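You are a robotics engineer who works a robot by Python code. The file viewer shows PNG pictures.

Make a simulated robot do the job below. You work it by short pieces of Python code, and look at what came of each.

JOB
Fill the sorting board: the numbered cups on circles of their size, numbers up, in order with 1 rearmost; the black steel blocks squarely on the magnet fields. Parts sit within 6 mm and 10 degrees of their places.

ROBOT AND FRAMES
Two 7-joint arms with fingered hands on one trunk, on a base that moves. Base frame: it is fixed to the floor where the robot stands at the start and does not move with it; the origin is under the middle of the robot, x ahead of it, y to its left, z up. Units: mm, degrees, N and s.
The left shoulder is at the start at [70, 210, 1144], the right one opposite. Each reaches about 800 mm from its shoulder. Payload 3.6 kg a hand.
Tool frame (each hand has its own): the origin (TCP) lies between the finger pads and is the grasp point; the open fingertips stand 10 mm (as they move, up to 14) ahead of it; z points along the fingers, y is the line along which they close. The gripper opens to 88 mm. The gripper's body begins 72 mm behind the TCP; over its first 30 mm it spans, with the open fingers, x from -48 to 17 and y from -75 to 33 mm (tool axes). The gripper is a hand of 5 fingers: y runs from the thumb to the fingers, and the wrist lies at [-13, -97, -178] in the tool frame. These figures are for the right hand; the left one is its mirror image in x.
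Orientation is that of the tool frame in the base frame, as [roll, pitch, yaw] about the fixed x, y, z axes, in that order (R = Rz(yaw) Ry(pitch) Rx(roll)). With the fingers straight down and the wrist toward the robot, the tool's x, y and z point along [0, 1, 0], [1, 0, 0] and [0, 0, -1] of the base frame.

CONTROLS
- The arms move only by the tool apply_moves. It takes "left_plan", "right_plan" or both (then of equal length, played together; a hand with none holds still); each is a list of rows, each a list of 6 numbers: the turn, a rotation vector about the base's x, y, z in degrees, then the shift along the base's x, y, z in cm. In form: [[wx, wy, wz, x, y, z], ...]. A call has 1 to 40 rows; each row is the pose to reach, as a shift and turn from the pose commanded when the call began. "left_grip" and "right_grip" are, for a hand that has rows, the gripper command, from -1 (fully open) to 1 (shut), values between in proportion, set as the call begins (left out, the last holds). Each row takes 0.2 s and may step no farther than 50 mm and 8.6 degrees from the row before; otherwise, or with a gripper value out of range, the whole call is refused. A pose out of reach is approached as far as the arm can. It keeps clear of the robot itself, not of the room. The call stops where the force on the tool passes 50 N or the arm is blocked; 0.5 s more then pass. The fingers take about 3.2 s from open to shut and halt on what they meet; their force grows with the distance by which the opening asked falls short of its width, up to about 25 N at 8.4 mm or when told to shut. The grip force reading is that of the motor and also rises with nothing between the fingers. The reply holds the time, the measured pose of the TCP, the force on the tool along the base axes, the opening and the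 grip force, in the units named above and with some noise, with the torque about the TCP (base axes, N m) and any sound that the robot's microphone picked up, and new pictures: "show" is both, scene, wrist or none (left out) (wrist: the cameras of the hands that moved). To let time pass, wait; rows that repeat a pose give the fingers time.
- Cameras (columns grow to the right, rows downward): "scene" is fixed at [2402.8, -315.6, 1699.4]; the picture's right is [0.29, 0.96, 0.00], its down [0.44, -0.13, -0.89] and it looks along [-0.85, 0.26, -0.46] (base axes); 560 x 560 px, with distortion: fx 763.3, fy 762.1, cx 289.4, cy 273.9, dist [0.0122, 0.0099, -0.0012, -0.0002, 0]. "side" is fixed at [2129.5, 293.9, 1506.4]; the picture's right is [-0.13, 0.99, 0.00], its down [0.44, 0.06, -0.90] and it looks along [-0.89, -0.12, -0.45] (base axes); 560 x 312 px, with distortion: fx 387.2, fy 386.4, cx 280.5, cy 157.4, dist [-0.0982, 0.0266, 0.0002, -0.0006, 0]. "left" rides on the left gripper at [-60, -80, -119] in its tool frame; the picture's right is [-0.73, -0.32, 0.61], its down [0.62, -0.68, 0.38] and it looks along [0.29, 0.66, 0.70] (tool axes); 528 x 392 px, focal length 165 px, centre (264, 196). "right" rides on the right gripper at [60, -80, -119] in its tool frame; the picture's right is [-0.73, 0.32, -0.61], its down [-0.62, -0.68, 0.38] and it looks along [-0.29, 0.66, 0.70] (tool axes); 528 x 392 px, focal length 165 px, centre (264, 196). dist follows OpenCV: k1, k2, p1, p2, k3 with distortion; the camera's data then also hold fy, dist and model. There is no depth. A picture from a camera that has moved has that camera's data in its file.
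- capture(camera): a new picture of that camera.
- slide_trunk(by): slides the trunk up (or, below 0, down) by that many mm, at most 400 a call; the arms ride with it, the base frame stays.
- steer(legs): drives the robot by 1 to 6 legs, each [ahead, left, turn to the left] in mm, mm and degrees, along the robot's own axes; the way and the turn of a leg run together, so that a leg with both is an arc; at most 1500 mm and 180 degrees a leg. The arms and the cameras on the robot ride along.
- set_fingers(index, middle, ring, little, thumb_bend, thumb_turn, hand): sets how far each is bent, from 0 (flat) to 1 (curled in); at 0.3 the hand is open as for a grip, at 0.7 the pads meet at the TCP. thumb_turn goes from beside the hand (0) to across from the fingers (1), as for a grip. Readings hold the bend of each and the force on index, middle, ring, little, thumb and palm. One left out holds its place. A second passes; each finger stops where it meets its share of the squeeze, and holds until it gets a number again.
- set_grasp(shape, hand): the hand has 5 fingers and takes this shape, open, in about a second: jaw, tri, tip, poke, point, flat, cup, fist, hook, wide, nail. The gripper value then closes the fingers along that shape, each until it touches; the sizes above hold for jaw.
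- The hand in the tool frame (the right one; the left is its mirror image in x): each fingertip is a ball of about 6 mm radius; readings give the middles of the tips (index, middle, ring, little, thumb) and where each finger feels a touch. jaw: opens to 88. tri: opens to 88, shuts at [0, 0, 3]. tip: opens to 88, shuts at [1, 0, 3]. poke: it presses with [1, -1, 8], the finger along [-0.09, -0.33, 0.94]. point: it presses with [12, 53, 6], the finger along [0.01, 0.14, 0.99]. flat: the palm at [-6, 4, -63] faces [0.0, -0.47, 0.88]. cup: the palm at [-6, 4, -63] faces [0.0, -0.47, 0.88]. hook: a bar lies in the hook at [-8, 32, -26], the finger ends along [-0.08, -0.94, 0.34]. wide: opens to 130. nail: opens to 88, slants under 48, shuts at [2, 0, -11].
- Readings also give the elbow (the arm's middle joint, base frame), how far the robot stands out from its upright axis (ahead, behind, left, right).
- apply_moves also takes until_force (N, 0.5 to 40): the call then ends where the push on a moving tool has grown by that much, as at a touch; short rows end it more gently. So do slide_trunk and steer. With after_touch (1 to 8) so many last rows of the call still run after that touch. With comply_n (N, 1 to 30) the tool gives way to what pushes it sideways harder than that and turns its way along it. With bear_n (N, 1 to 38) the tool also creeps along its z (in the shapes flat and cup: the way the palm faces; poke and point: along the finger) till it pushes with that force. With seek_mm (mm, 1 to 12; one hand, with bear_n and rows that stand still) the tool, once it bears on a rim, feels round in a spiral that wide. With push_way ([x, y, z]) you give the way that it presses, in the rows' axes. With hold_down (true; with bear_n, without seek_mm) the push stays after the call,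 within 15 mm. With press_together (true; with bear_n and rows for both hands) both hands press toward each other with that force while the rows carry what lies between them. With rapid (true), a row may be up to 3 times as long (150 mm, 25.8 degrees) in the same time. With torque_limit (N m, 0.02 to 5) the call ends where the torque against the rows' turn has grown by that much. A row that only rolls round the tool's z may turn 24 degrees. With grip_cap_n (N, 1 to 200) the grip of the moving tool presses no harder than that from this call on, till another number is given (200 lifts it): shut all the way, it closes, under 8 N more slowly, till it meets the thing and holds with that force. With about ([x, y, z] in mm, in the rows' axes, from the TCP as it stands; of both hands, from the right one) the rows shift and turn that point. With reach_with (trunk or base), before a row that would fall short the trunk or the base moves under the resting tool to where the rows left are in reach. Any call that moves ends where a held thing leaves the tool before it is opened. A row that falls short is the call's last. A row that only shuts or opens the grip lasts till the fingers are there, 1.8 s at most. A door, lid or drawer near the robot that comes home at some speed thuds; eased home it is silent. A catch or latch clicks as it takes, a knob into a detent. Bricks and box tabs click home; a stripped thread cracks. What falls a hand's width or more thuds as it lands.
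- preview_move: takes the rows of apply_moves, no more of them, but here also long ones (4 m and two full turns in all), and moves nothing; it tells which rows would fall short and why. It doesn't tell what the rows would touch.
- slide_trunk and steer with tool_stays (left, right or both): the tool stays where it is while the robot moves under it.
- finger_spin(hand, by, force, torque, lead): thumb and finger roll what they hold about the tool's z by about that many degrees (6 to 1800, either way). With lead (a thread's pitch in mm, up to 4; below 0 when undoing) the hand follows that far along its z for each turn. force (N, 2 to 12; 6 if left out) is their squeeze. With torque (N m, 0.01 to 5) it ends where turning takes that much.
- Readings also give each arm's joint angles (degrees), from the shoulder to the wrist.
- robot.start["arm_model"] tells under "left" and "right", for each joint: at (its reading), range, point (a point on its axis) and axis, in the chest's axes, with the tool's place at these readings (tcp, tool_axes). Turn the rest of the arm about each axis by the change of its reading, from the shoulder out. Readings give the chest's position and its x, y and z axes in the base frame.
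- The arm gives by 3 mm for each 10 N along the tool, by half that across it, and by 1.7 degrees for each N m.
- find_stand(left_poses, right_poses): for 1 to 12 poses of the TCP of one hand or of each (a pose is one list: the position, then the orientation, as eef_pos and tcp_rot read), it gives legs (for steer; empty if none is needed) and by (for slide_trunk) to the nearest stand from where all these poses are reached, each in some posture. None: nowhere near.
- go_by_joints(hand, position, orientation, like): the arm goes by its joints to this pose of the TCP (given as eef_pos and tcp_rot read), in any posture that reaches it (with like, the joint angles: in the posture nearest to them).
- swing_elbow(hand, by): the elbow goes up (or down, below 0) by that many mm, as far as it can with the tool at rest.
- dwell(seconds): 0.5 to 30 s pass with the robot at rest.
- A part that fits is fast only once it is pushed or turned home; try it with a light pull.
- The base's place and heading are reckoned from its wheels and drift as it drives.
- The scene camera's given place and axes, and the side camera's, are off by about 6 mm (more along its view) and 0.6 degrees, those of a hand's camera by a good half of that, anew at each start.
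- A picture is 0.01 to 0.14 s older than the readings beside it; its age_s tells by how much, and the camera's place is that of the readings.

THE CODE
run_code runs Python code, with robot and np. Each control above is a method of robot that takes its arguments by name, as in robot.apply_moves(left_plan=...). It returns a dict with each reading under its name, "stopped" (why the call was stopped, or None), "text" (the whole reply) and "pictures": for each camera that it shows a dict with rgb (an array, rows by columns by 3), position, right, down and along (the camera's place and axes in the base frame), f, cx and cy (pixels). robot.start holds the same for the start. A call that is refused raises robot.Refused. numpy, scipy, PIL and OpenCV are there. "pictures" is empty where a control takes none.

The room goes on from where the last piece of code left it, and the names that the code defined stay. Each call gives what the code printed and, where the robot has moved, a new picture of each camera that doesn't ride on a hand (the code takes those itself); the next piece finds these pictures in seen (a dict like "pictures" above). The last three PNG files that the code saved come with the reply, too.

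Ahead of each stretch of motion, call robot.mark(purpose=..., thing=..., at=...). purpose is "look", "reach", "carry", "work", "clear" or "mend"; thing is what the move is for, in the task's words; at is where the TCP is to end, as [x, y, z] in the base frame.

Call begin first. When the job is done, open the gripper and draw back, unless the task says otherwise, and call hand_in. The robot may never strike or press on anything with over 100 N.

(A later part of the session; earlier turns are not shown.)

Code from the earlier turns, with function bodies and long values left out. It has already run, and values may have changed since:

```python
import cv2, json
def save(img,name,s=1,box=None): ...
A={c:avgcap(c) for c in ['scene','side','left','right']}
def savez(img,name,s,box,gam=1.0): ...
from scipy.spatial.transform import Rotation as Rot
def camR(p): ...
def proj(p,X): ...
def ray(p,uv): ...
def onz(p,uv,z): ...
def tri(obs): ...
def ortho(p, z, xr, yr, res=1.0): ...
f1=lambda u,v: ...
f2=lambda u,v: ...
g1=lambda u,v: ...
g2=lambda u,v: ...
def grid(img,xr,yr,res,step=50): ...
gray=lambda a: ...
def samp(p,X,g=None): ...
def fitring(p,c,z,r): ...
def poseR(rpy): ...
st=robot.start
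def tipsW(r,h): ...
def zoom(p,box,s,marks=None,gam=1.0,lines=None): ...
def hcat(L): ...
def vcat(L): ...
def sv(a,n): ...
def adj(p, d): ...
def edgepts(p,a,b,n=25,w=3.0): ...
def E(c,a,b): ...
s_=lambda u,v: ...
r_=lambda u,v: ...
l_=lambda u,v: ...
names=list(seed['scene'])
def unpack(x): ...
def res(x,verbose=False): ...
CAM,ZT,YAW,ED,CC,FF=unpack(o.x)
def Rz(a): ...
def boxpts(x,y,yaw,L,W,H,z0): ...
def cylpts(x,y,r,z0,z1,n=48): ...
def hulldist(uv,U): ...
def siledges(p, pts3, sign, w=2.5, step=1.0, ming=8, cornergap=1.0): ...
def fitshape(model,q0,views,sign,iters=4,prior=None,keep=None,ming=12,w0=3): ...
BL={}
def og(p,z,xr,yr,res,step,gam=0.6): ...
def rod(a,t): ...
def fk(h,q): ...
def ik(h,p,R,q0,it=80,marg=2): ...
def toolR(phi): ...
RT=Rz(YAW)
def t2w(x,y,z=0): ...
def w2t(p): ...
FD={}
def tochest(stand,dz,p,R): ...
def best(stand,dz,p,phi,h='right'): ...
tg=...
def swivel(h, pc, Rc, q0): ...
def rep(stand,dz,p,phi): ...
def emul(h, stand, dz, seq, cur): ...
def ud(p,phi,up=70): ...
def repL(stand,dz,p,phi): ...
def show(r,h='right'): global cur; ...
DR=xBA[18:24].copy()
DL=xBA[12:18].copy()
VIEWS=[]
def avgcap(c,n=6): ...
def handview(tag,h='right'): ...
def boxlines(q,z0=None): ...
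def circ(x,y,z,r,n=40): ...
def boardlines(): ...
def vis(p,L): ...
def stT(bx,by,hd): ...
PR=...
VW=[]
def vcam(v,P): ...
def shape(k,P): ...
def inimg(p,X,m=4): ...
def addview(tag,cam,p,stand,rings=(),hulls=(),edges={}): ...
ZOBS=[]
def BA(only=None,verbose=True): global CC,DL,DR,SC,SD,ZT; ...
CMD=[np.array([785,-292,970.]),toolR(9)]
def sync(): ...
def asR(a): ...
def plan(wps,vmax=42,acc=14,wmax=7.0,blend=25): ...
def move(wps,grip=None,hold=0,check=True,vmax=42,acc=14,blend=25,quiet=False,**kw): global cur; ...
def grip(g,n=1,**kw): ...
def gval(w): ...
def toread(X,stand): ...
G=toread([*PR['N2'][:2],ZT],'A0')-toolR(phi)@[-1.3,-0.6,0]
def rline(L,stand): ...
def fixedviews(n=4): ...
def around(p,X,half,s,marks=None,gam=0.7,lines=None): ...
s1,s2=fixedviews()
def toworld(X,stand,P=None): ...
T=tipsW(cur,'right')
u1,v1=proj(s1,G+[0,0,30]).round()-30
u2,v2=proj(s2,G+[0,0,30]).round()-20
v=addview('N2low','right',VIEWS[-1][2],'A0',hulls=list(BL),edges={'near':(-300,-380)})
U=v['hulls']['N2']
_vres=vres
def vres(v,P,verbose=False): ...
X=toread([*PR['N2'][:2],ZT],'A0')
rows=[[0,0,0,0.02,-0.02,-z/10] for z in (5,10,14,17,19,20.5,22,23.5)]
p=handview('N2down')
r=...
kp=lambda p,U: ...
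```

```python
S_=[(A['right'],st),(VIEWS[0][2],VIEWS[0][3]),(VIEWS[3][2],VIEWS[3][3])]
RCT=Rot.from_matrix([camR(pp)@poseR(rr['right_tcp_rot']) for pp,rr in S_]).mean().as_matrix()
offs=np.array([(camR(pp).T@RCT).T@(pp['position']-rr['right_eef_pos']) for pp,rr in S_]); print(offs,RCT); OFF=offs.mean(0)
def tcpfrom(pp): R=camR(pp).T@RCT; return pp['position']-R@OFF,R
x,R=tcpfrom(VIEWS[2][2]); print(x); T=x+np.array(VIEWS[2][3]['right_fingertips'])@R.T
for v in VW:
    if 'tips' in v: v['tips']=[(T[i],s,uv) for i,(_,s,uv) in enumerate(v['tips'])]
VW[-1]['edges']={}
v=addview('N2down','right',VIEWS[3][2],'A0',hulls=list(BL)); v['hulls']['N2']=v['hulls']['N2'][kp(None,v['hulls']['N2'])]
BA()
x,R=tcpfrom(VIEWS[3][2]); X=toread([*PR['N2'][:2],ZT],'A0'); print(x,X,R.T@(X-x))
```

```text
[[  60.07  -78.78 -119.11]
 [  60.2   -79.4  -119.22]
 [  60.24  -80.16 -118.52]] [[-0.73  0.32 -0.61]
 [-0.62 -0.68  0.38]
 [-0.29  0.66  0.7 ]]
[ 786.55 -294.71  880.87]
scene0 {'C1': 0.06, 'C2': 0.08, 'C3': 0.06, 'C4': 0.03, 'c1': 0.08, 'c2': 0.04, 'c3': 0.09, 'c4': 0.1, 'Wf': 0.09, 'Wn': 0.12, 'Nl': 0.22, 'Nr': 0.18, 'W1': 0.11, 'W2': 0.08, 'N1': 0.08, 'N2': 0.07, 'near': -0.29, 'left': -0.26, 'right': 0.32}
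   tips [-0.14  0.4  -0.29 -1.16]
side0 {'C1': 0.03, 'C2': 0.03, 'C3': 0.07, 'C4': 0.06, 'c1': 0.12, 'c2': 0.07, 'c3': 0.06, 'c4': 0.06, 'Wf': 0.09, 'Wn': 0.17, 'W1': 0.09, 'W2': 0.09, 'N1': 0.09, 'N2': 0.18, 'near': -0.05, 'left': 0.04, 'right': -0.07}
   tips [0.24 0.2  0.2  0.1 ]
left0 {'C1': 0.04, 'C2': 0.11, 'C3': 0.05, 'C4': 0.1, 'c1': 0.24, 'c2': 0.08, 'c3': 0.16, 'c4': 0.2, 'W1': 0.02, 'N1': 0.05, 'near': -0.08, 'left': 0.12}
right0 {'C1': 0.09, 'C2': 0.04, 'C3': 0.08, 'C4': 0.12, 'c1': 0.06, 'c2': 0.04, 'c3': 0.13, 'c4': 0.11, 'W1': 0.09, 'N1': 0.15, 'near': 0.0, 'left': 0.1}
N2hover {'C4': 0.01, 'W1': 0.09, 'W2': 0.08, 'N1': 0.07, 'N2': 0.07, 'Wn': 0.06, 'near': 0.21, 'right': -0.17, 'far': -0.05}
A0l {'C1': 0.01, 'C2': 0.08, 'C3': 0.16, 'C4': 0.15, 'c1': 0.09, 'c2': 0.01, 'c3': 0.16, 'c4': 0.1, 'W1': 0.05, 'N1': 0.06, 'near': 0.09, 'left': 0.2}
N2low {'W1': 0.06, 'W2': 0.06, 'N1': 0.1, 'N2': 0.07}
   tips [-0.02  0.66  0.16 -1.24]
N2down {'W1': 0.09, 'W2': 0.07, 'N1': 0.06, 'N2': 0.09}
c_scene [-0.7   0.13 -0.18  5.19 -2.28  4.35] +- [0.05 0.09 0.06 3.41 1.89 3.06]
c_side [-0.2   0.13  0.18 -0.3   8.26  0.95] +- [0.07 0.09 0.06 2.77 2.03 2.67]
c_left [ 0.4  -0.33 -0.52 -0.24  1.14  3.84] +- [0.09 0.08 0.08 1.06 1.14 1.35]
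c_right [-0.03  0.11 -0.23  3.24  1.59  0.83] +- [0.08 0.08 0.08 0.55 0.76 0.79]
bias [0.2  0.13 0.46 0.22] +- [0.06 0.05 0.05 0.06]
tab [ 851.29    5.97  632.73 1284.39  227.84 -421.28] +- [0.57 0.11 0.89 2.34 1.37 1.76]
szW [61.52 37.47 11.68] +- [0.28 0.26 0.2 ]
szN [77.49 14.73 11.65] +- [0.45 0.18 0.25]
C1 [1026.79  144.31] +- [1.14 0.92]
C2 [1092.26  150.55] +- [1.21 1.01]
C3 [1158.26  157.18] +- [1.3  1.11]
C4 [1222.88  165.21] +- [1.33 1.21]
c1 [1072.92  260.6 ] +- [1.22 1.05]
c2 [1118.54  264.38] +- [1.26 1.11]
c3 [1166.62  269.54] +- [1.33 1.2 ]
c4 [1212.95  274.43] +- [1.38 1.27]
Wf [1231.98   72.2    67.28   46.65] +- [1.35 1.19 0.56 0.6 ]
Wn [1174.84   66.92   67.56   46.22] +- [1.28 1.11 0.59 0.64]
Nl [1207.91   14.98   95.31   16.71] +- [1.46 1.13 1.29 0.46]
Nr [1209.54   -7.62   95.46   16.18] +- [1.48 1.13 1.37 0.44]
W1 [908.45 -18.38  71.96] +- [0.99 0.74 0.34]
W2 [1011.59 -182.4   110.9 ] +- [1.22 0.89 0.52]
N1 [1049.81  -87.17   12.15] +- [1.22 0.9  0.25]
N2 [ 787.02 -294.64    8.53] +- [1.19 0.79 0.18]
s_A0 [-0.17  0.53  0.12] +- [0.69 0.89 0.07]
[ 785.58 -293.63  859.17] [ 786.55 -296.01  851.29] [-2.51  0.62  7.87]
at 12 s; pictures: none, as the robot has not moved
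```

```python
ZOBS.append((850,0.6))
r=robot.apply_moves(right_plan=[[0,0,0,0.08,-0.22,0.15]]*5,right_grip=1,grip_cap_n=12); show(r); print(r['text'][r['text'].find('right_eef'):])
def held(tag):
    p=handview(tag); x,R=tcpfrom(VIEWS[-1][2]); return p,x,R
p,x,R=held('N2grip'); CMD[0]=x.copy(); CMD[1]=toolR(8.4); print(x)
sv(zoom(p,(150,120,370,330),5,x+np.array(cur['right_fingertips'])@R.T,0.7,rline(boxlines([*PR['N2'],*PR['szN']]),'A0')),'a.png')
```

```text
stopped None t 13.4
  eef_pos [787.3, -296.5, 861.9];  tcp_rot [-180.0, -0.1, 98.3];  contact_force [0.4, 0.9, -0.4];  grip_width 72.5;  grip_force 12.3;  finger forces [2.1, 9.7, 0.0, 0.0, 10.2, 0.1];  fingertips [[7.9, 34.6, 3.9], [-7.6, 43.9, 3.7], [-20.6, -6.1, -51.9], [-30.6, -6.8, -55.5], [0.2, -41.2, 3.6]];  joint angles [86.6, 54.1, -103.6, 84.9, 68.7, -40.5, 34.5];  elbow [440.3, -444.2, 1122.0];
  base [161.8, -0.9, 0.2] chest [168.0, 1.5, 1141.7] out [687.0, 267.0, 578.0, 511.0]
  EXTRA ['left_mean force: [0.14, -0.08, 0.0]', 'right_mean force: [-0.05, 0.28, 0.22]', 'right_touch: [[2.8, 34.2, 2.7], [-7.8, 40.3, 4.0], -, -, [0.7, -37.2, 1.2]]', "right joints allow a turn about the tool's z of: [100.0, -70.0]"]
right_eef_pos: [787.3, -296.5, 861.9]
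right_tcp_rot: [-180.0, -0.1, 98.3]
right_contact_force: [0.4, 0.9, -0.4]
right_mean force: [-0.05, 0.28, 0.22]
right_moment: [0.01, -0.02, 0.01]
right_grip_width: 72.5
right_grip_force: 12.3
right_shape: tri
right_bend: [0.44, 0.36, 0.99, 1.0, 0.36, 0.98]
right_finger forces: [2.1, 9.7, 0.0, 0.0, 10.2, 0.1]
right_fingertips: [[7.9, 34.6, 3.9], [-7.6, 43.9, 3.7], [-20.6, -6.1, -51.9], [-30.6, -6.8, -55.5], [0.2, -41.2, 3.6]]
right_touch: [[2.8, 34.2, 2.7], [-7.8, 40.3, 4.0], -, -, [0.7, -37.2, 1.2]]
right_joint angles: [86.6, 54.1, -103.6, 84.9, 68.7, -40.5, 34.5]
right_elbow: [440.3, -444.2, 1122.0]
right joints allow a turn about the tool's z of: [100.0, -70.0]
trunk travel left (down, up): [-680.0, 260.0]
robot x, y, heading: [161.8, -0.9, 0.2]
stands out: [687.0, 267.0, 578.0, 511.0]
chest position: [168.0, 1.5, 1141.7]
chest axes: [[1.0, -0.002, -0.0021], [0.002, 1.0, -0.0004], [0.0021, 0.0004, 1.0]]
[ 786.34 -296.28  861.86]
at 13 s; pictures: scene, side, a.png
```

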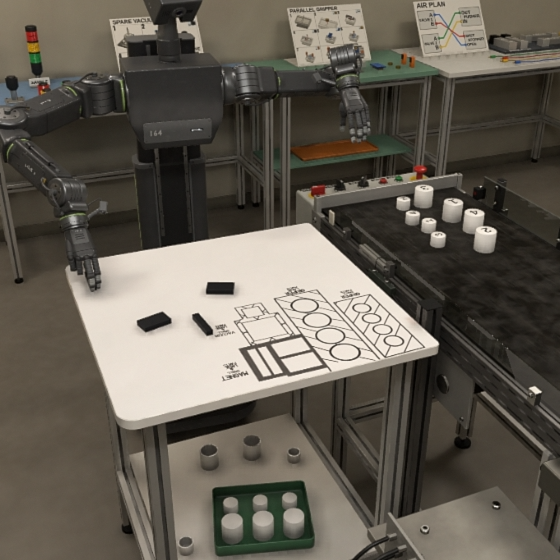

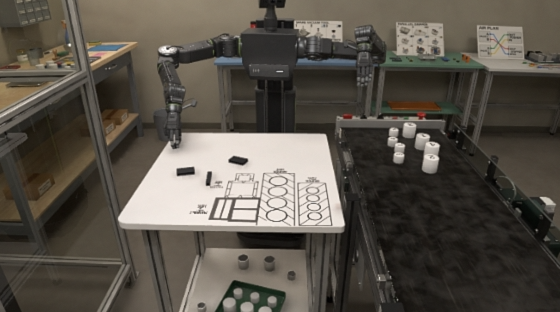

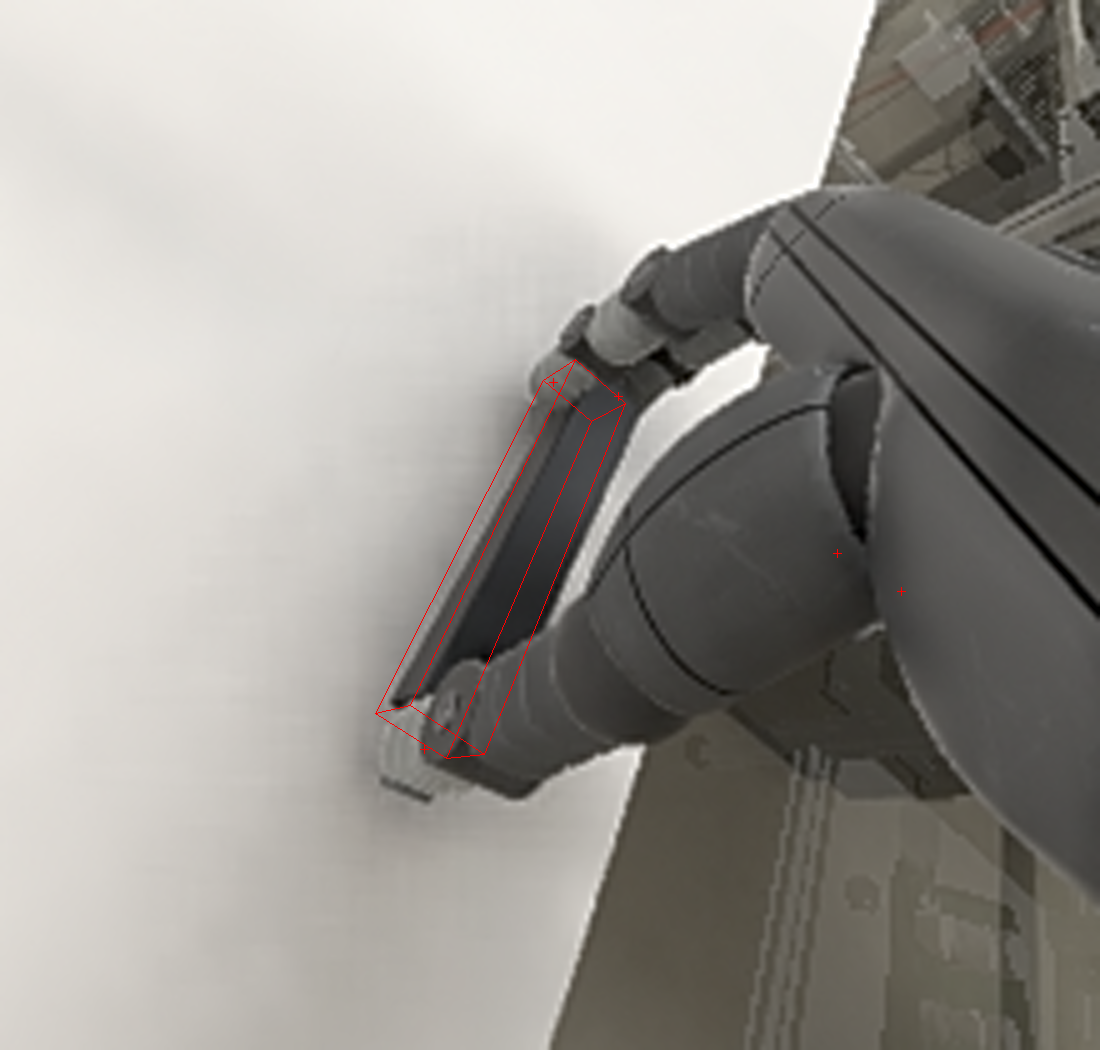

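```python
robot.mark(purpose='carry',thing='narrow black steel block',at=[1209,-8,862])
move([(CMD[0]+[0,0,55],8.4)],vmax=16,acc=6,hold=0)
p,x,R=held('N2lift')
sv(zoom(p,(150,120,370,330),5,x+np.array(cur['right_fingertips'])@R.T,0.7),'a.png')
pl=adj(VIEWS[1][2],DL)
xr,yr=(100,800),(-200,450)
sv(hcat([og(pl,60,xr,yr,1,50),og(pl,200,xr,yr,1,50)]),'b.png')
s1,s2=fixedviews()
L=[circ(168,0,z,258) for z in (0,200)]
sv(hcat([zoom(s1,(120,380,320,470),4,None,0.5,L),zoom(s2,(220,220,330,265),6,None,0.5,L)]),'c.png')
```

```text
stopped None t 15.1
  eef_pos [787.3, -295.8, 915.6];  tcp_rot [-179.9, -0.1, 98.3];  contact_force [-0.1, -1.0, -1.1];  grip_width 72.5;  grip_force 12.1;  finger forces [2.0, 9.8, 0.0, 0.0, 10.3, 0.1];  fingertips [[7.9, 34.6, 3.9], [-7.6, 43.9, 3.7], [-21.4, -3.9, -55.4], [-30.9, -5.4, -59.8], [0.2, -41.2, 3.2]];  joint angles [91.5, 55.9, -100.5, 87.5, 72.8, -47.5, 31.5];  elbow [431.6, -446.6, 1141.1];
  base [161.8, -0.9, 0.2] chest [168.2, 1.5, 1141.7] out [687.0, 267.0, 578.0, 516.0]
  EXTRA ['right_touch: [[2.5, 34.3, 2.5], [-7.6, 40.6, 3.3], -, -, [0.0, -36.9, -0.8]]', "right joints allow a turn about the tool's z of: [100.0, -70.0]"]
at 15 s; pictures: scene, side, a.png, b.png, c.png
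```

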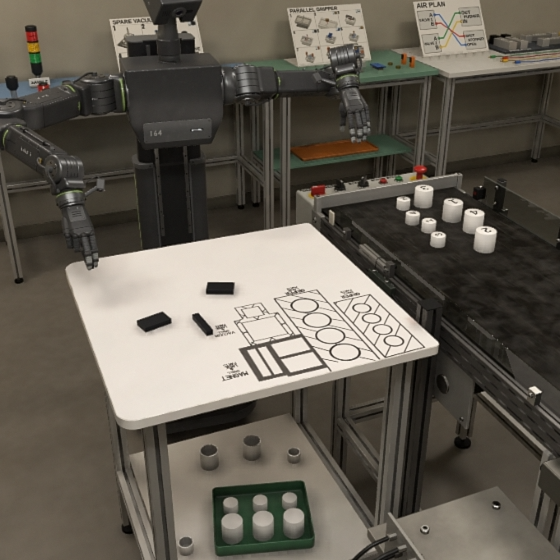

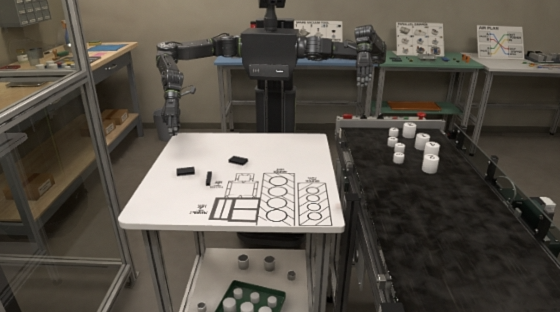

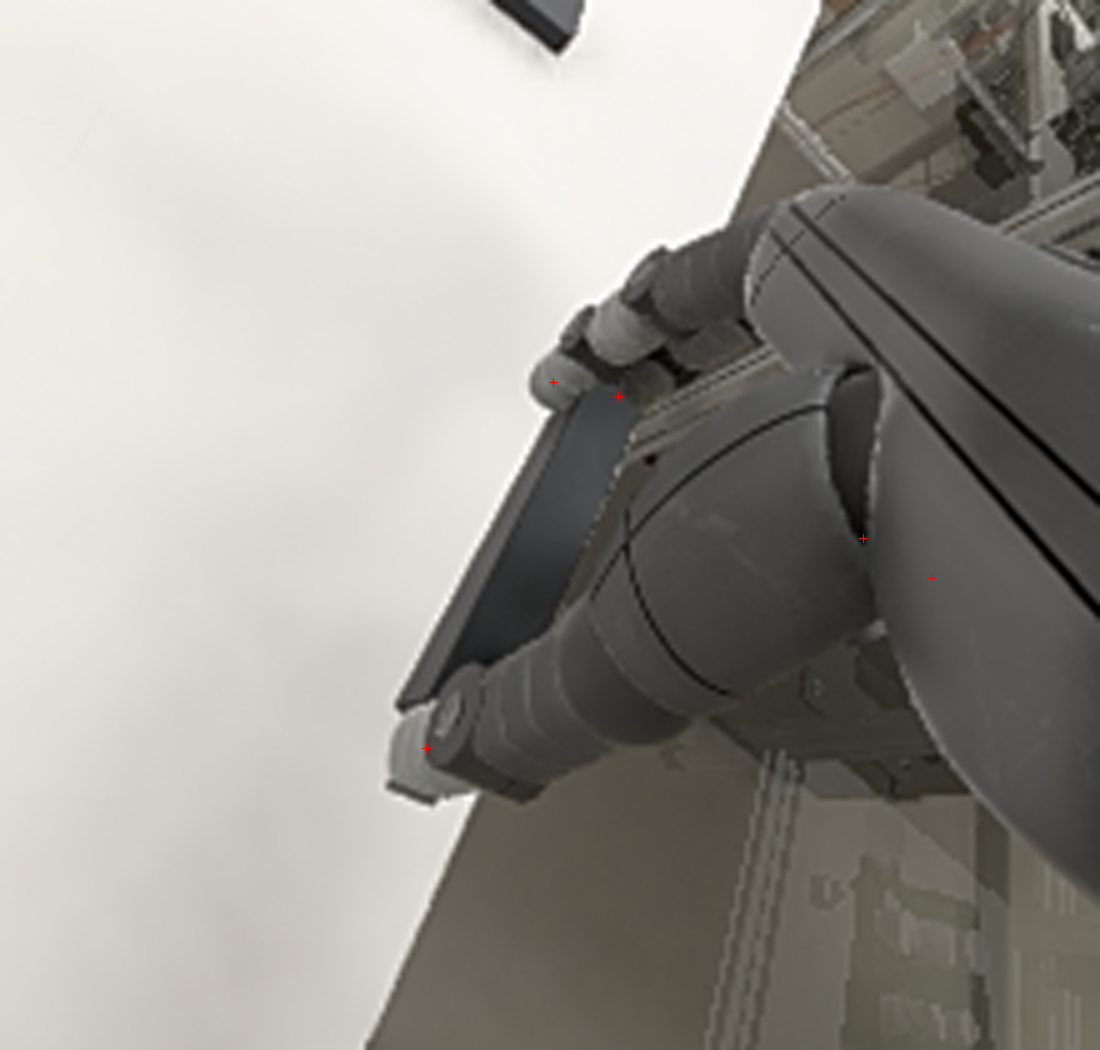

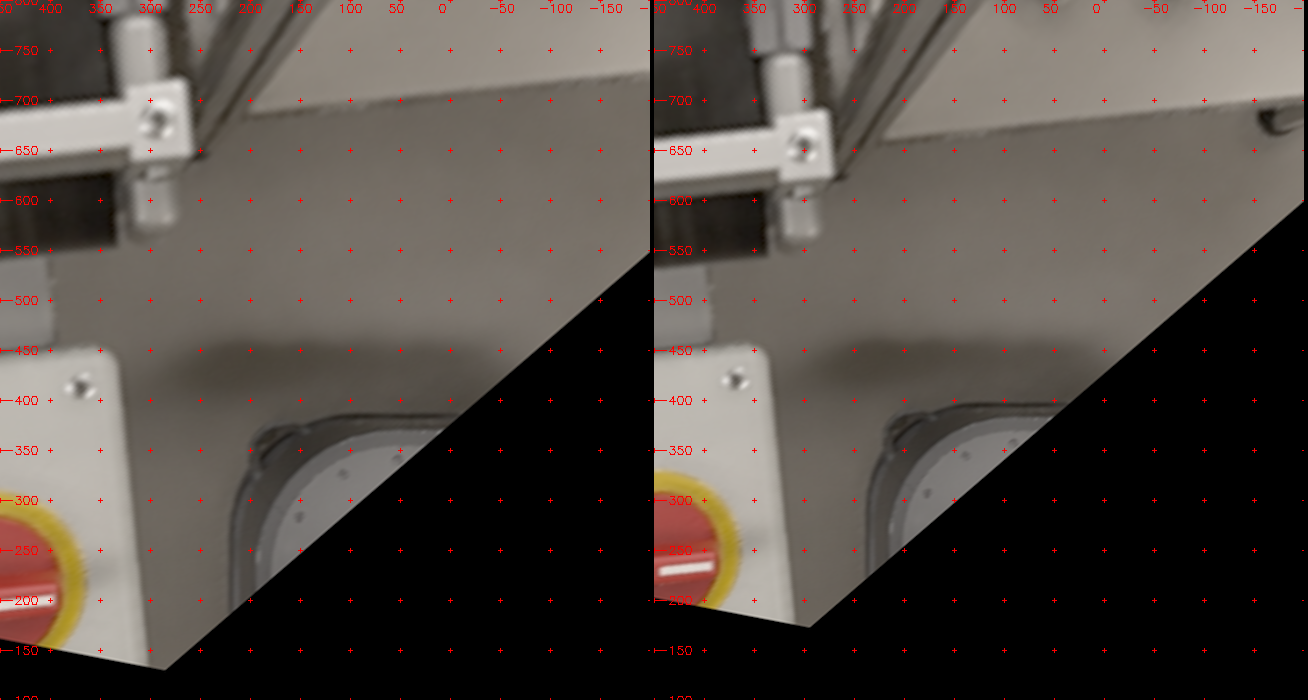

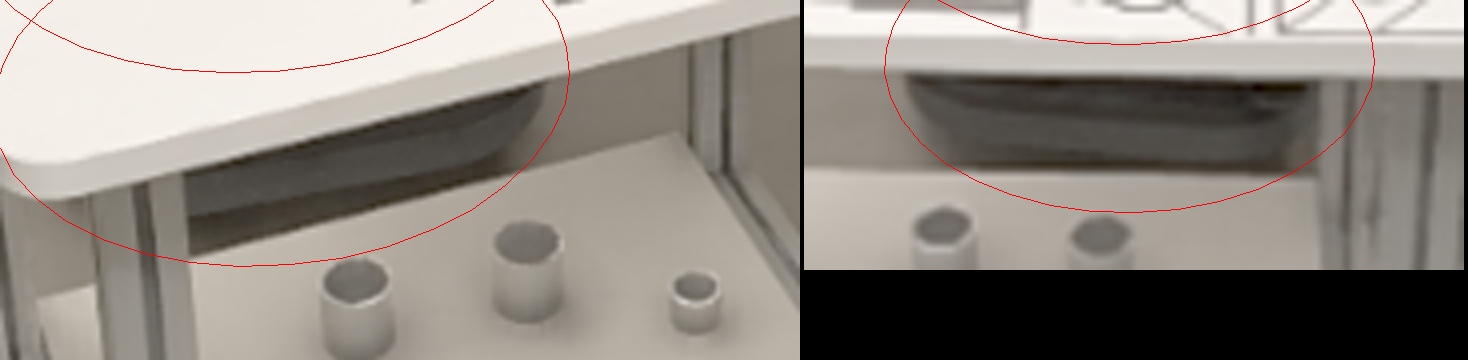

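```python
for k in FD: tg[k]=([*PR[k][:2],861],6)
for k in ['W1','W2','N1']: tg[k]=([*PR[k][:2],861],PR[k][2]-(90 if k[0]=='W' else 0))
def basepose(): 
    ax=cur['chest axes']; return np.array([cur['chest position'][0]-1143*ax[2][0],cur['chest position'][1]-1143*ax[2][1],np.degrees(np.arctan2(ax[0][1],ax[0][0]))])
def emul(h,stand,dz,seq):
    p0=CMD[0]; R0=CMD[1]; b=basepose(); Rb=Rz(b[2]); rows=[]
    for p,phi in seq:
        pc,Rc=tochest(stand,dz,p,toolR(phi)); pw=Rb@pc+[b[0],b[1],cur['chest position'][2]]; Rw=Rb@Rc
        rows.append(list(np.r_[np.degrees(Rot.from_matrix(Rw@R0.T).as_rotvec()),(pw-p0)/10]))
    return robot.preview_move(**{h+'_plan':[[float(v) for v in r] for r in rows]})['text'].split('\n')[0]
def arcleg(stand):
    b=basepose(); th=stand[2]-b[2]; d=Rz(-b[2]-th/2)@np.array([stand[0]-b[0],stand[1]-b[1],0]); d/=np.sinc(np.radians(th/2)/np.pi)
    return [float(d[0]),float(d[1]),float(th)]
SA=stT(393,-40,36)
t=emul('right',SA,0,sum([ud(*tg[k]) for k in ['Nr','N1','Nl','W2','Wf']],[])); print(t,basepose(),SA,arcleg(SA))
if t.startswith('every'):
    show(robot.steer(legs=[arcleg(SA)])); print(basepose(),w2t(basepose()))
    p,x,R=held('A_arr'); pl=handview('A_left','left')
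    def modellines(blocks):
        global ED,YAW,RT
        YAW=PR['tab'][1]; RT=Rz(YAW); ED=dict(zip(['near','far','left','right'],PR['tab'][2:]))
        for k in FD: FD[k]=np.array([PR[k][0],PR[k][1],YAW+(90 if k[0]=='W' else 0),PR[k][2],PR[k][3]])
        return boardlines()+sum([boxlines([*PR[k],*PR['sz'+k[0]]]) for k in blocks],[])
    LL=modellines(['W1','W2','N1'])
    sv(zoom(p,(0,0,528,392),2.5,None,1,vis(p,LL)),'a.png'); sv(zoom(pl,(0,0,528,392),2.5,None,1,vis(pl,LL)),'b.png')
```

```text
every row is in reach [165.57   1.04  -0.11] (np.float64(395.027259072467), np.float64(1.569901173334779), np.float64(42.03931968107079)) [219.37263171148277, -83.4665785801208, 42.15391108730858]
stopped stopped in leg 1: the held thing left the tool; the commanded pose is now the measured one t 17.4
  eef_pos [888.3, -192.5, 916.7];  tcp_rot [-179.9, 0.0, 108.5];  contact_force [-0.3, 0.2, 0.4];  grip_width 9.5;  grip_force 0.0;  finger forces [0.1, 0.0, 0.0, 0.0, 0.0, 0.0];  fingertips [[6.8, 10.6, 3.4], [-7.9, 7.7, 3.1], [-20.9, -5.6, -46.3], [-30.9, -6.9, -52.1], [-0.5, -14.1, 2.3]];  joint angles [91.5, 55.8, -100.5, 87.4, 72.8, -47.5, 31.4];  elbow [564.5, -407.4, 1141.1];
  base [226.9, -13.9, 9.9] chest [225.9, -9.0, 1141.2] out [668.0, 267.0, 581.0, 513.0]
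  EXTRA ['stopped in leg 1: the held thing left the tool; the commanded pose is now the measured one']
[222.81 -12.54  10.07] [220.26 -35.92  10.07]
at 18 s; pictures: scene, side, a.png, b.png
```

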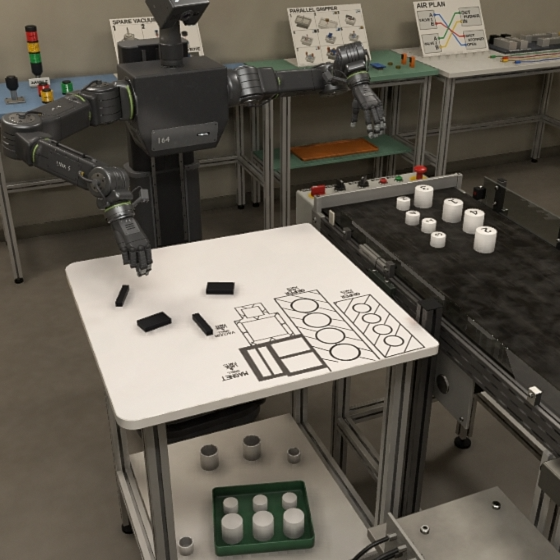

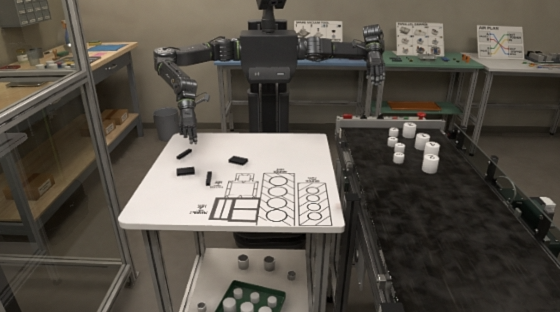

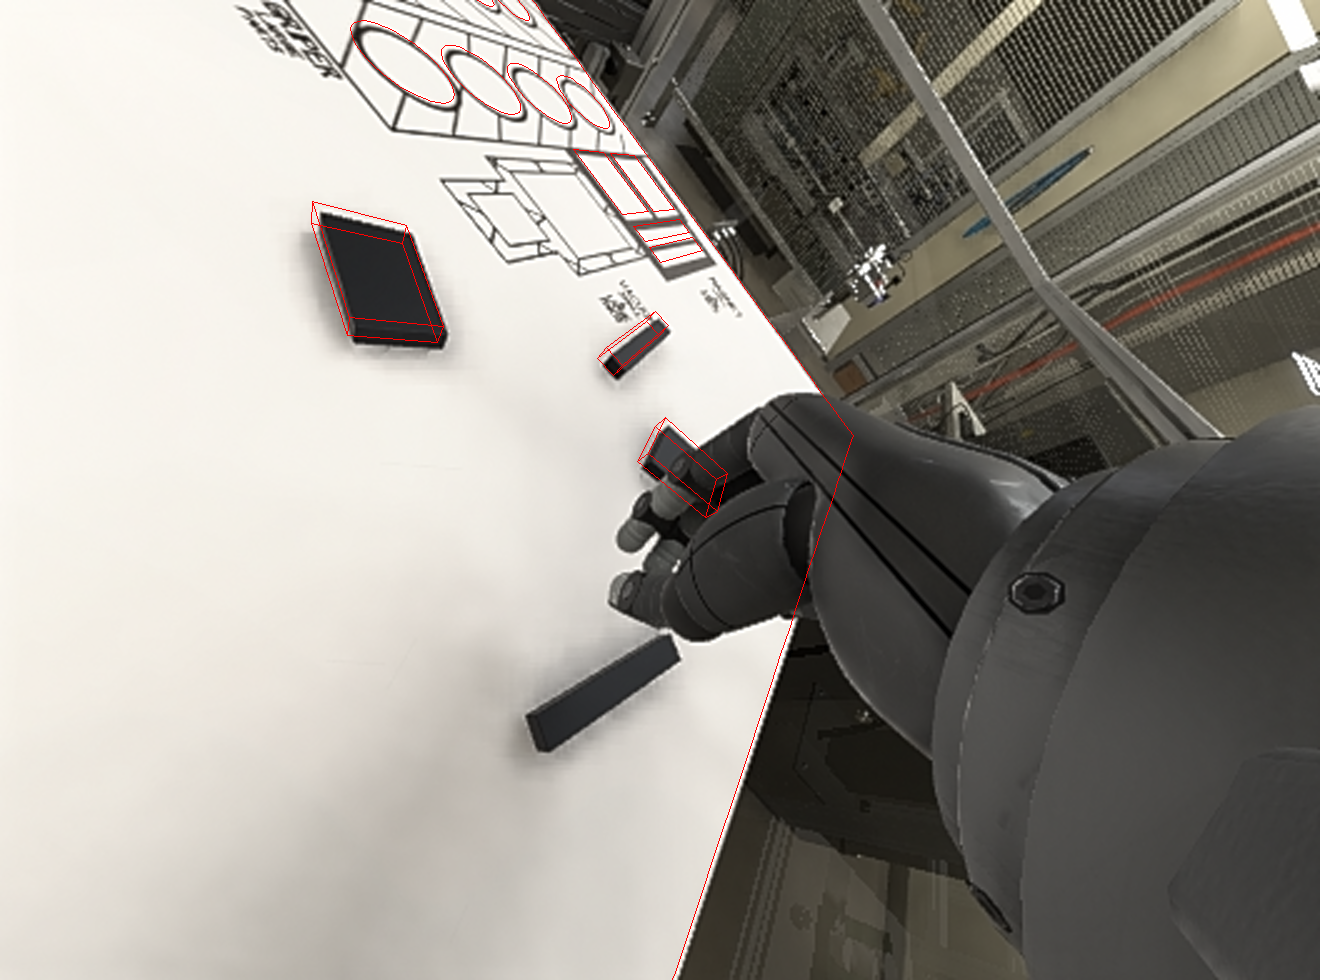

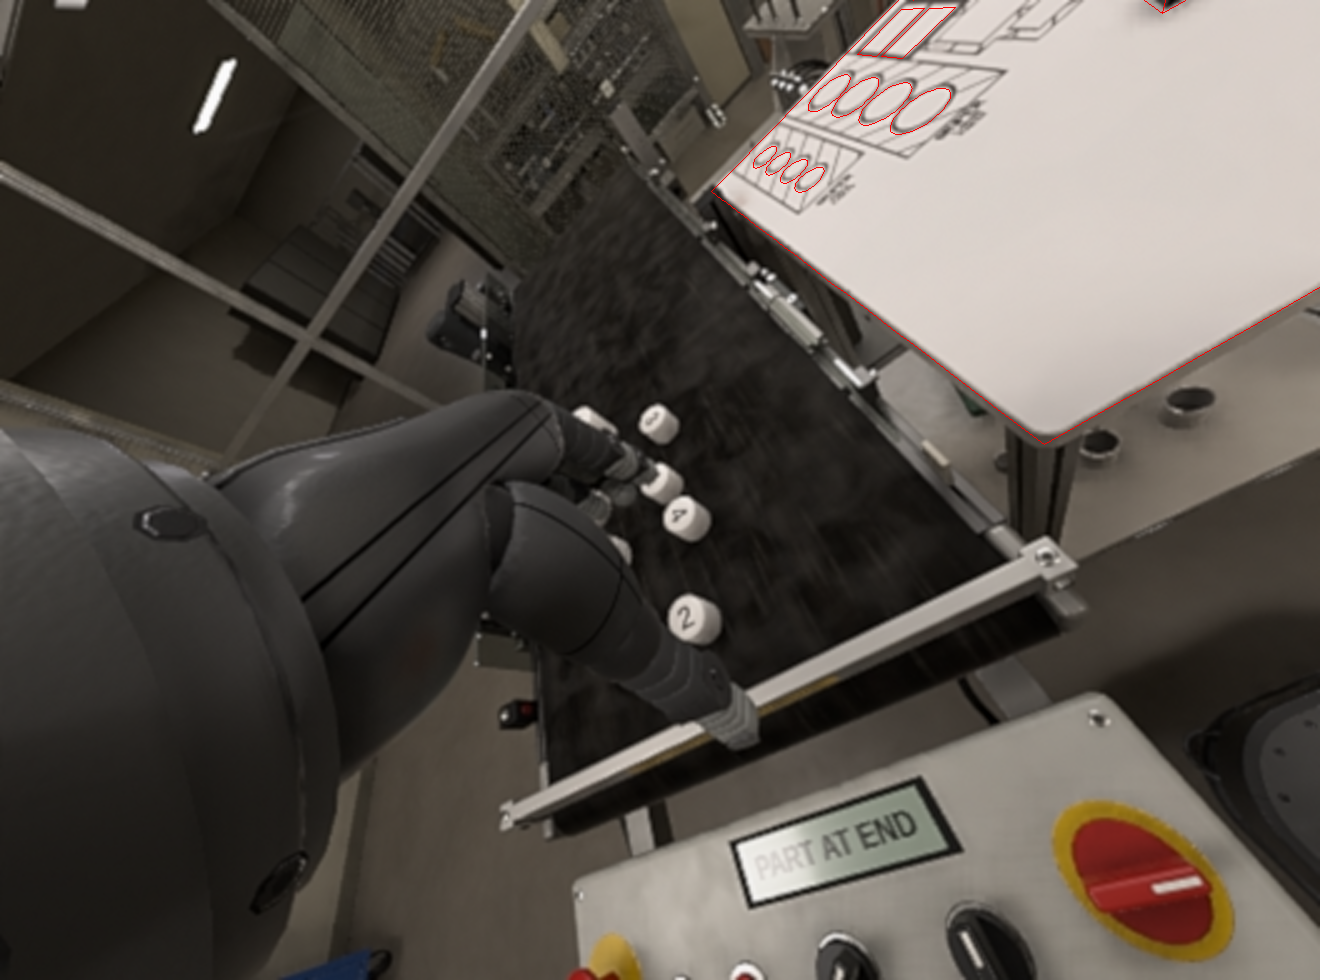

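```python
p,x,R=held('drop'); pl=handview('drop_l','left'); print(x,Rot.from_matrix(R).as_euler('xyz',degrees=True),tcpfrom(VIEWS[-4][2])[0])
s1,s2=fixedviews()
X=onz(s1,(122,295),857); print(X)
q,e,n=fitshape(lambda q:boxpts(*q,ZT),[X[0],X[1],-18,77,13,13],[s1,s2],1,iters=6); print(q,e,n); qN=q
PR['s_D']=np.array([0,4,0.2])
for it in range(2):
    addview('drop','right',VIEWS[-2][2],'D',rings=names[:4],hulls=['W1','N1']+(['Wn','Wf'] if it else []),edges={'right':(730,790),'far':(-250,100)})
    addview('drop_l','left',VIEWS[-1][2],'D',rings=names,edges={'near':(190,0),'left':(670,1240)})
    BA(only=['s_D','v_drop','v_drop_l'],verbose=False); print(PR['s_D']); vres(VW[-2],PR,True); vres(VW[-1],PR,True)
c=vcam(VW[-2],PR)
q,e,n=fitshape(lambda q:boxpts(*q,ZT),qN,[s1,s2,c],1,iters=6); print(q,e,n); qN=q
sv(zoom(c,(195,235,295,315),11,None,0.5),'a.png')
sv(hcat([zoom(c,(195,235,295,315),6,None,0.5,boxlines(q)),around(s1,[*q[:2],856],16,14,None,0.5,boxlines(q))]),'b.png')
cl=vcam(VW[-1],PR)
sv(grid(ortho(cl,878,(530,930),(480,760),0.4),(530,930),(480,760),0.4),'c.png')
```

```text
[ 886.73 -194.55  916.71] [179.99  -0.14 108.45] [ 886.73 -194.55  916.71]
[ 876.64 -234.98  857.  ]
[ 879.92 -234.3   -17.83   78.15   13.91   10.87] 0.09965407249313785 [47, 30]
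[-0.77  0.74  0.46]
drop {'C1': 0.17, 'C2': 0.1, 'C3': 0.07, 'C4': 0.06, 'W1': 0.14, 'N1': 0.07, 'right': -0.24, 'far': -0.1}
drop_l {'C1': 0.13, 'C2': 0.06, 'C3': 0.07, 'C4': 0.1, 'c1': 0.07, 'c2': 0.06, 'c3': 0.04, 'c4': 0.02, 'near': -0.13, 'left': -0.01}
[-1.43  0.86  0.46]
drop {'C1': 0.37, 'C2': 0.15, 'C3': 0.06, 'C4': 0.05, 'W1': 0.16, 'N1': 0.17, 'Wn': 0.08, 'Wf': 0.17, 'right': -0.5, 'far': -0.11}
drop_l {'C1': 0.16, 'C2': 0.03, 'C3': 0.06, 'C4': 0.1, 'c1': 0.08, 'c2': 0.07, 'c3': 0.03, 'c4': 0.02, 'near': 0.08, 'left': 0.07}
[ 880.33 -235.06  -17.8    77.8    14.62   10.98] 0.10207242596560917 [48, 30, 152]
at 18 s; pictures: a.png, b.png, c.png
```

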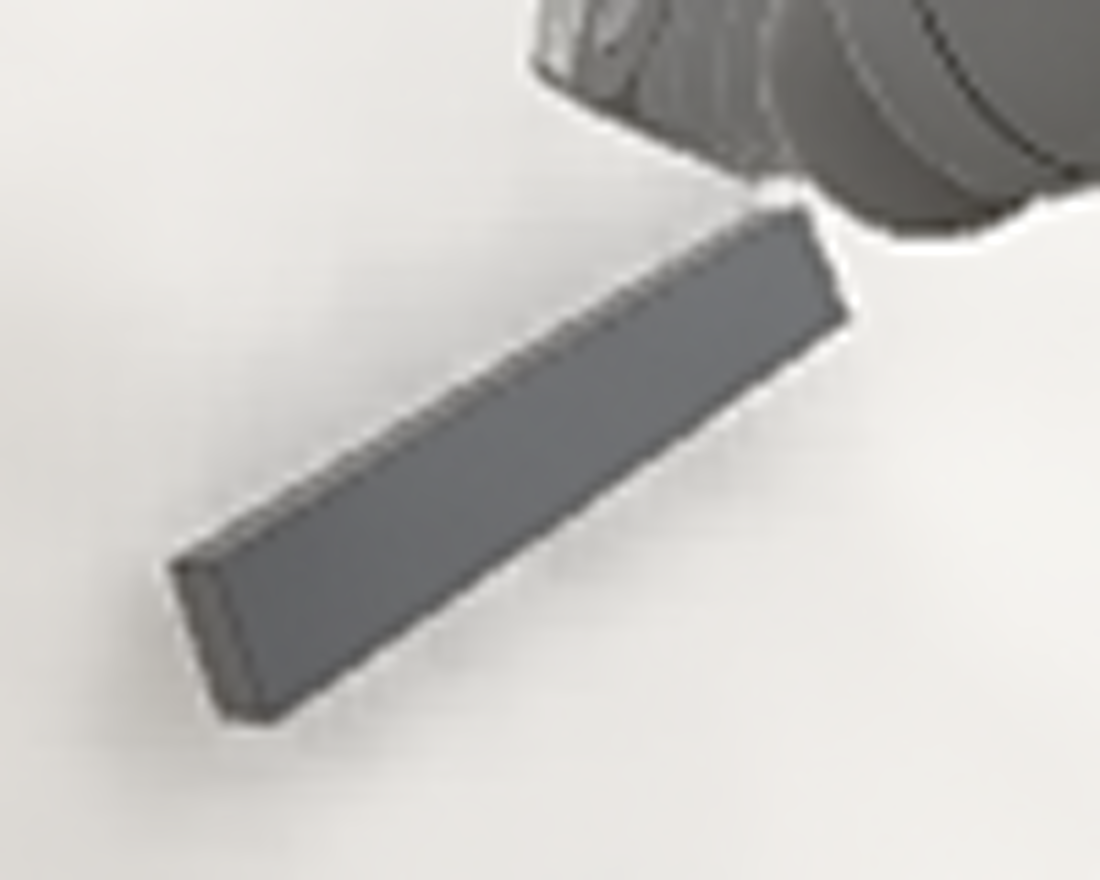

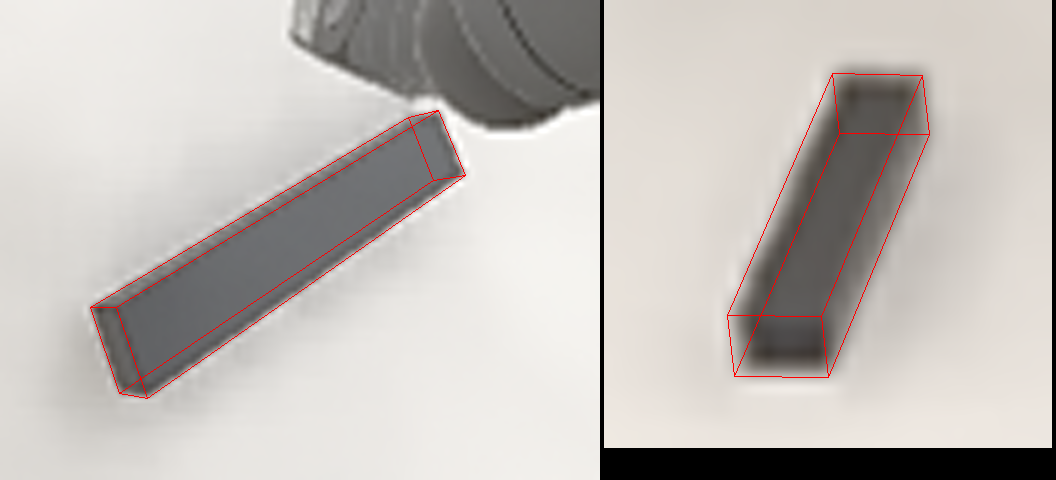

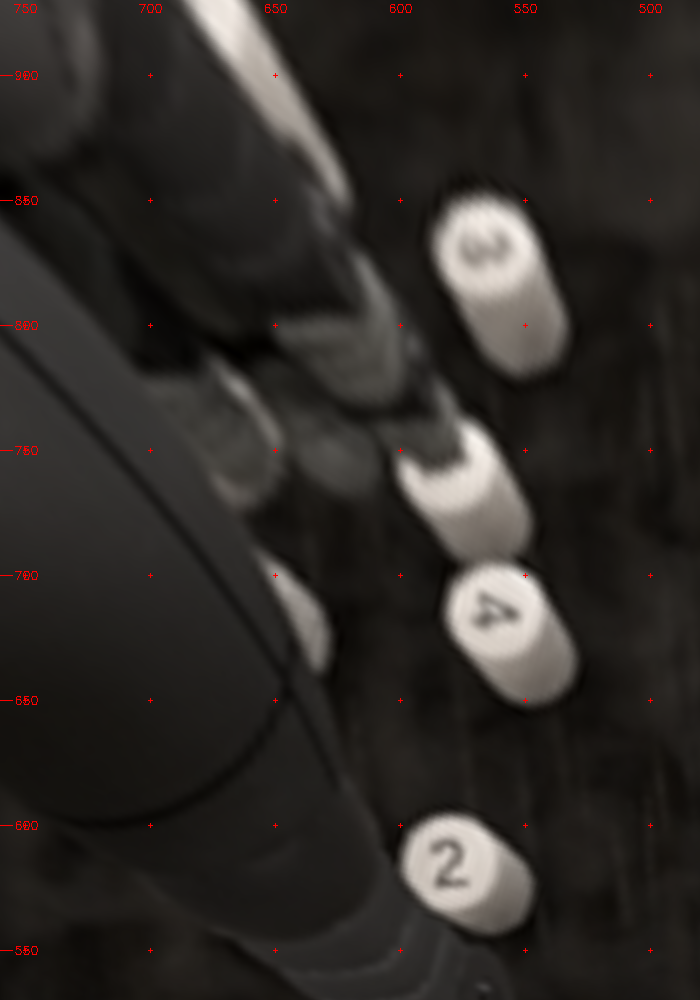

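```python
def sideplane(view,x0=0,res=0.25):
    tag,h,pp,rr=view; p=adj(pp,DR); x,R=tcpfrom(pp)
    ys=np.arange(-75,70,res); zs=np.arange(-70,22,res); Y,Z=np.meshgrid(ys,zs); W=np.stack([np.full_like(Y,x0),Y,Z],-1)@R.T+x
    uv=(proj(p,W)-0.5).astype(np.float32); a=cv2.remap(np.asarray(p['rgb'],np.float32),uv[...,0],uv[...,1],cv2.INTER_CUBIC).clip(0,255)
    a=np.ascontiguousarray((255*(a/255)**0.6).astype(np.uint8))
    for t in np.array(rr['right_fingertips'])[[0,1,4]]: cv2.circle(a,(int((t[1]+75)/res),int((t[2]+70)/res)),int(6/res),(255,0,0),1)
    for y in range(-70,70,10):
        for z in range(-70,22,10): cv2.circle(a,(int((y+75)/res),int((z+70)/res)),3 if (y==0 and z==0) else 1,(0,0,255),-1)
    cv2.putText(a,tag,(5,15),0,0.5,(255,255,0)); return a
V={v[0]:v for v in VIEWS}
sv(vcat([hcat([sideplane(V['N2down']),sideplane(V['N2grip'])]),hcat([sideplane(V['N2lift']),sideplane(V['drop'])])]),'a.png')
```

```text
at 18 s; pictures: a.png
```

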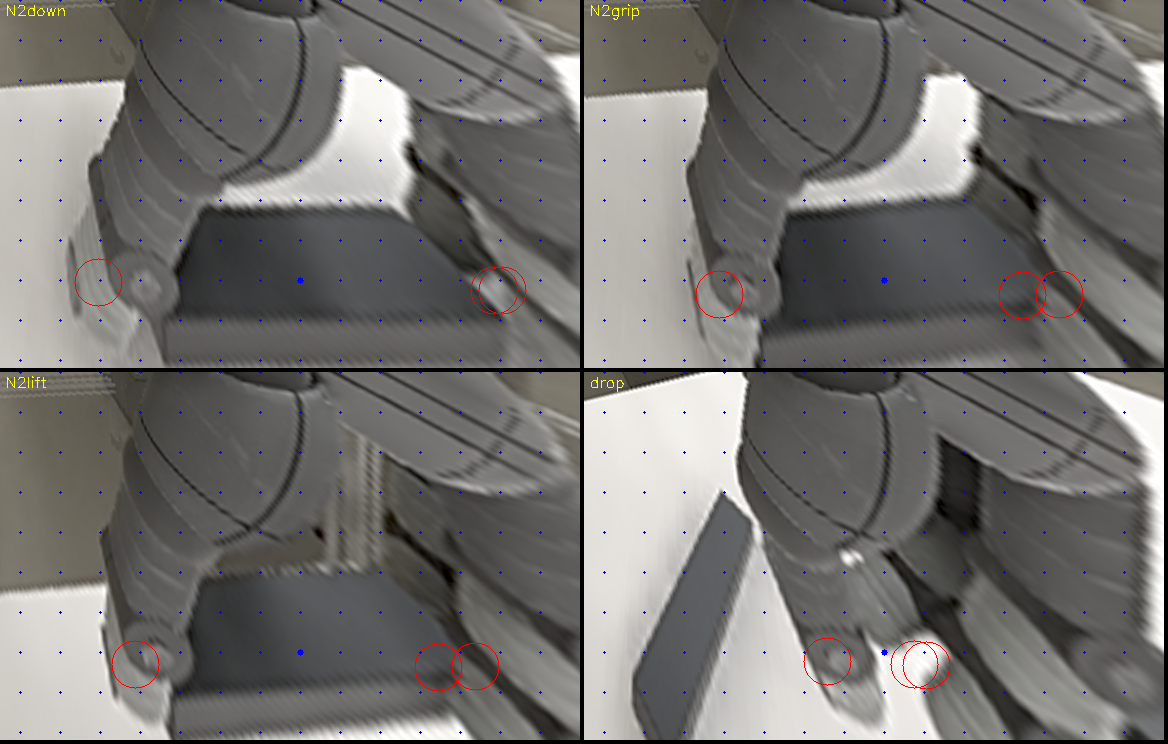

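```python
sync(); CMD[0],CMD[1]=tcpfrom(V['drop'][2])
PR['N2b']=qN[:3].copy()
def TR(phi,tau=0): return toolR(phi)@Rot.from_euler('y',-tau,degrees=True).as_matrix()
def emul(h,stand,dz,seq):
    p0=CMD[0]; R0=CMD[1]; b=basepose(); Rb=Rz(b[2]); rows=[]
    for p,phi in seq:
        pc,Rc=tochest(stand,dz,p,asR(phi)); pw=Rb@pc+[b[0],b[1],cur['chest position'][2]]; Rw=Rb@Rc
        rows.append(list(np.r_[np.degrees(Rot.from_matrix(Rw@R0.T).as_rotvec()),(pw-p0)/10]))
    return robot.preview_move(**{h+'_plan':[[float(v) for v in r] for r in rows]})['text'].split('\n')[0][:150]
def pt(k,z=860): return [*PR[k][:2],z]
for s_t in [(400,-220,60),(400,-260,60),(400,-160,60),(396,-240,54),(403,-260,66)]:
  for tau,dz in [(7,0),(7,-50)]:
    seq=ud(pt('Nr'),TR(96,tau),35)+ud(pt('N1'),TR(102,tau),35)+ud(pt('Nl'),TR(96,tau),35)+ud(pt('W2'),21,35)+ud(pt('Wf'),6,35)+ud(pt('W1'),TR(72,tau),35)+ud(pt('Wn'),TR(96,tau),35)
    print(s_t,tau,dz,emul('right',stT(*s_t),dz,seq))
```

```text
(400, -220, 60) 7 0 every row is in reach
(400, -220, 60) 7 -50 every row is in reach
(400, -260, 60) 7 0 every row is in reach
(400, -260, 60) 7 -50 every row is in reach
(400, -160, 60) 7 0 every row is in reach
(400, -160, 60) 7 -50 every row is in reach
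(396, -240, 54) 7 0 right hand would fall short: row 8 (row 8: the arm is stretched; short by 12.0 mm and 0.0 degrees; another posture of the arm reaches the last pose; w
(396, -240, 54) 7 -50 every row is in reach
(403, -260, 66) 7 0 every row is in reach
(403, -260, 66) 7 -50 every row is in reach
at 18 s; pictures: scene, side
```

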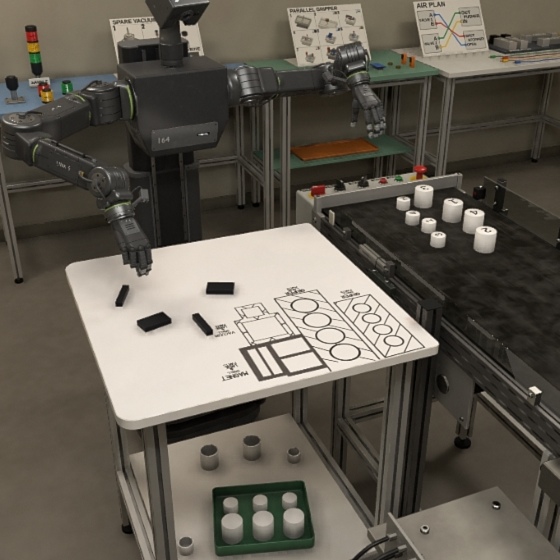

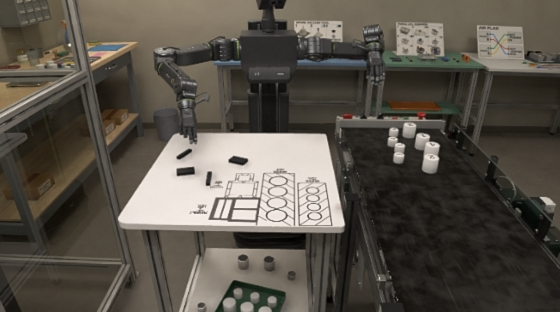

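```python
TAU=6
G=toread([*PR['N2b'][:2],ZT],'D'); phi=PR['N2b'][2]+90-PR['s_D'][2]; print(G,phi)
robot.mark(purpose='mend',thing='narrow black steel block',at=[float(G[0]),float(G[1]),861])
move([(G+[0,0,32],TR(phi,TAU))],grip=gval(27))
p,x,R=held('N2b_low'); print(x)
c=vcam(dict(p=VIEWS[-1][2],cam='right',tag='drop',stand='D'),PR)
sv(zoom(p,(150,120,370,330),5,x+np.array(cur['right_fingertips'])@R.T,0.7,rline(boxlines([*PR['N2b'],*PR['szN']]),'D')),'a.png')
```

```text
[ 879.83 -239.82  851.29] 71.7352432815627
stopped None t 20.4
  eef_pos [882.1, -240.8, 883.2];  tcp_rot [179.9, 6.0, 161.6];  contact_force [0.3, 0.4, -1.1];  grip_width 24.6;  grip_force 0.2;  finger forces [0.0, 0.1, 0.0, 0.0, 0.0, 0.0];  fingertips [[7.9, 19.3, 2.4], [-6.7, 20.2, 3.1], [-20.9, -5.6, -46.3], [-30.9, -6.9, -52.1], [0.3, -19.6, 3.2]];  joint angles [79.6, 55.1, -87.9, 65.2, 117.5, -56.4, -64.6];  elbow [561.9, -405.8, 1106.4];
  base [226.7, -14.1, 9.9] chest [224.6, -12.0, 1141.0] out [657.0, 267.0, 578.0, 510.0]
  EXTRA ["right joints allow a turn about the tool's z of: [160.0, -30.0]"]
[ 881.55 -240.37  883.46]
at 20 s; pictures: scene, side, a.png
```

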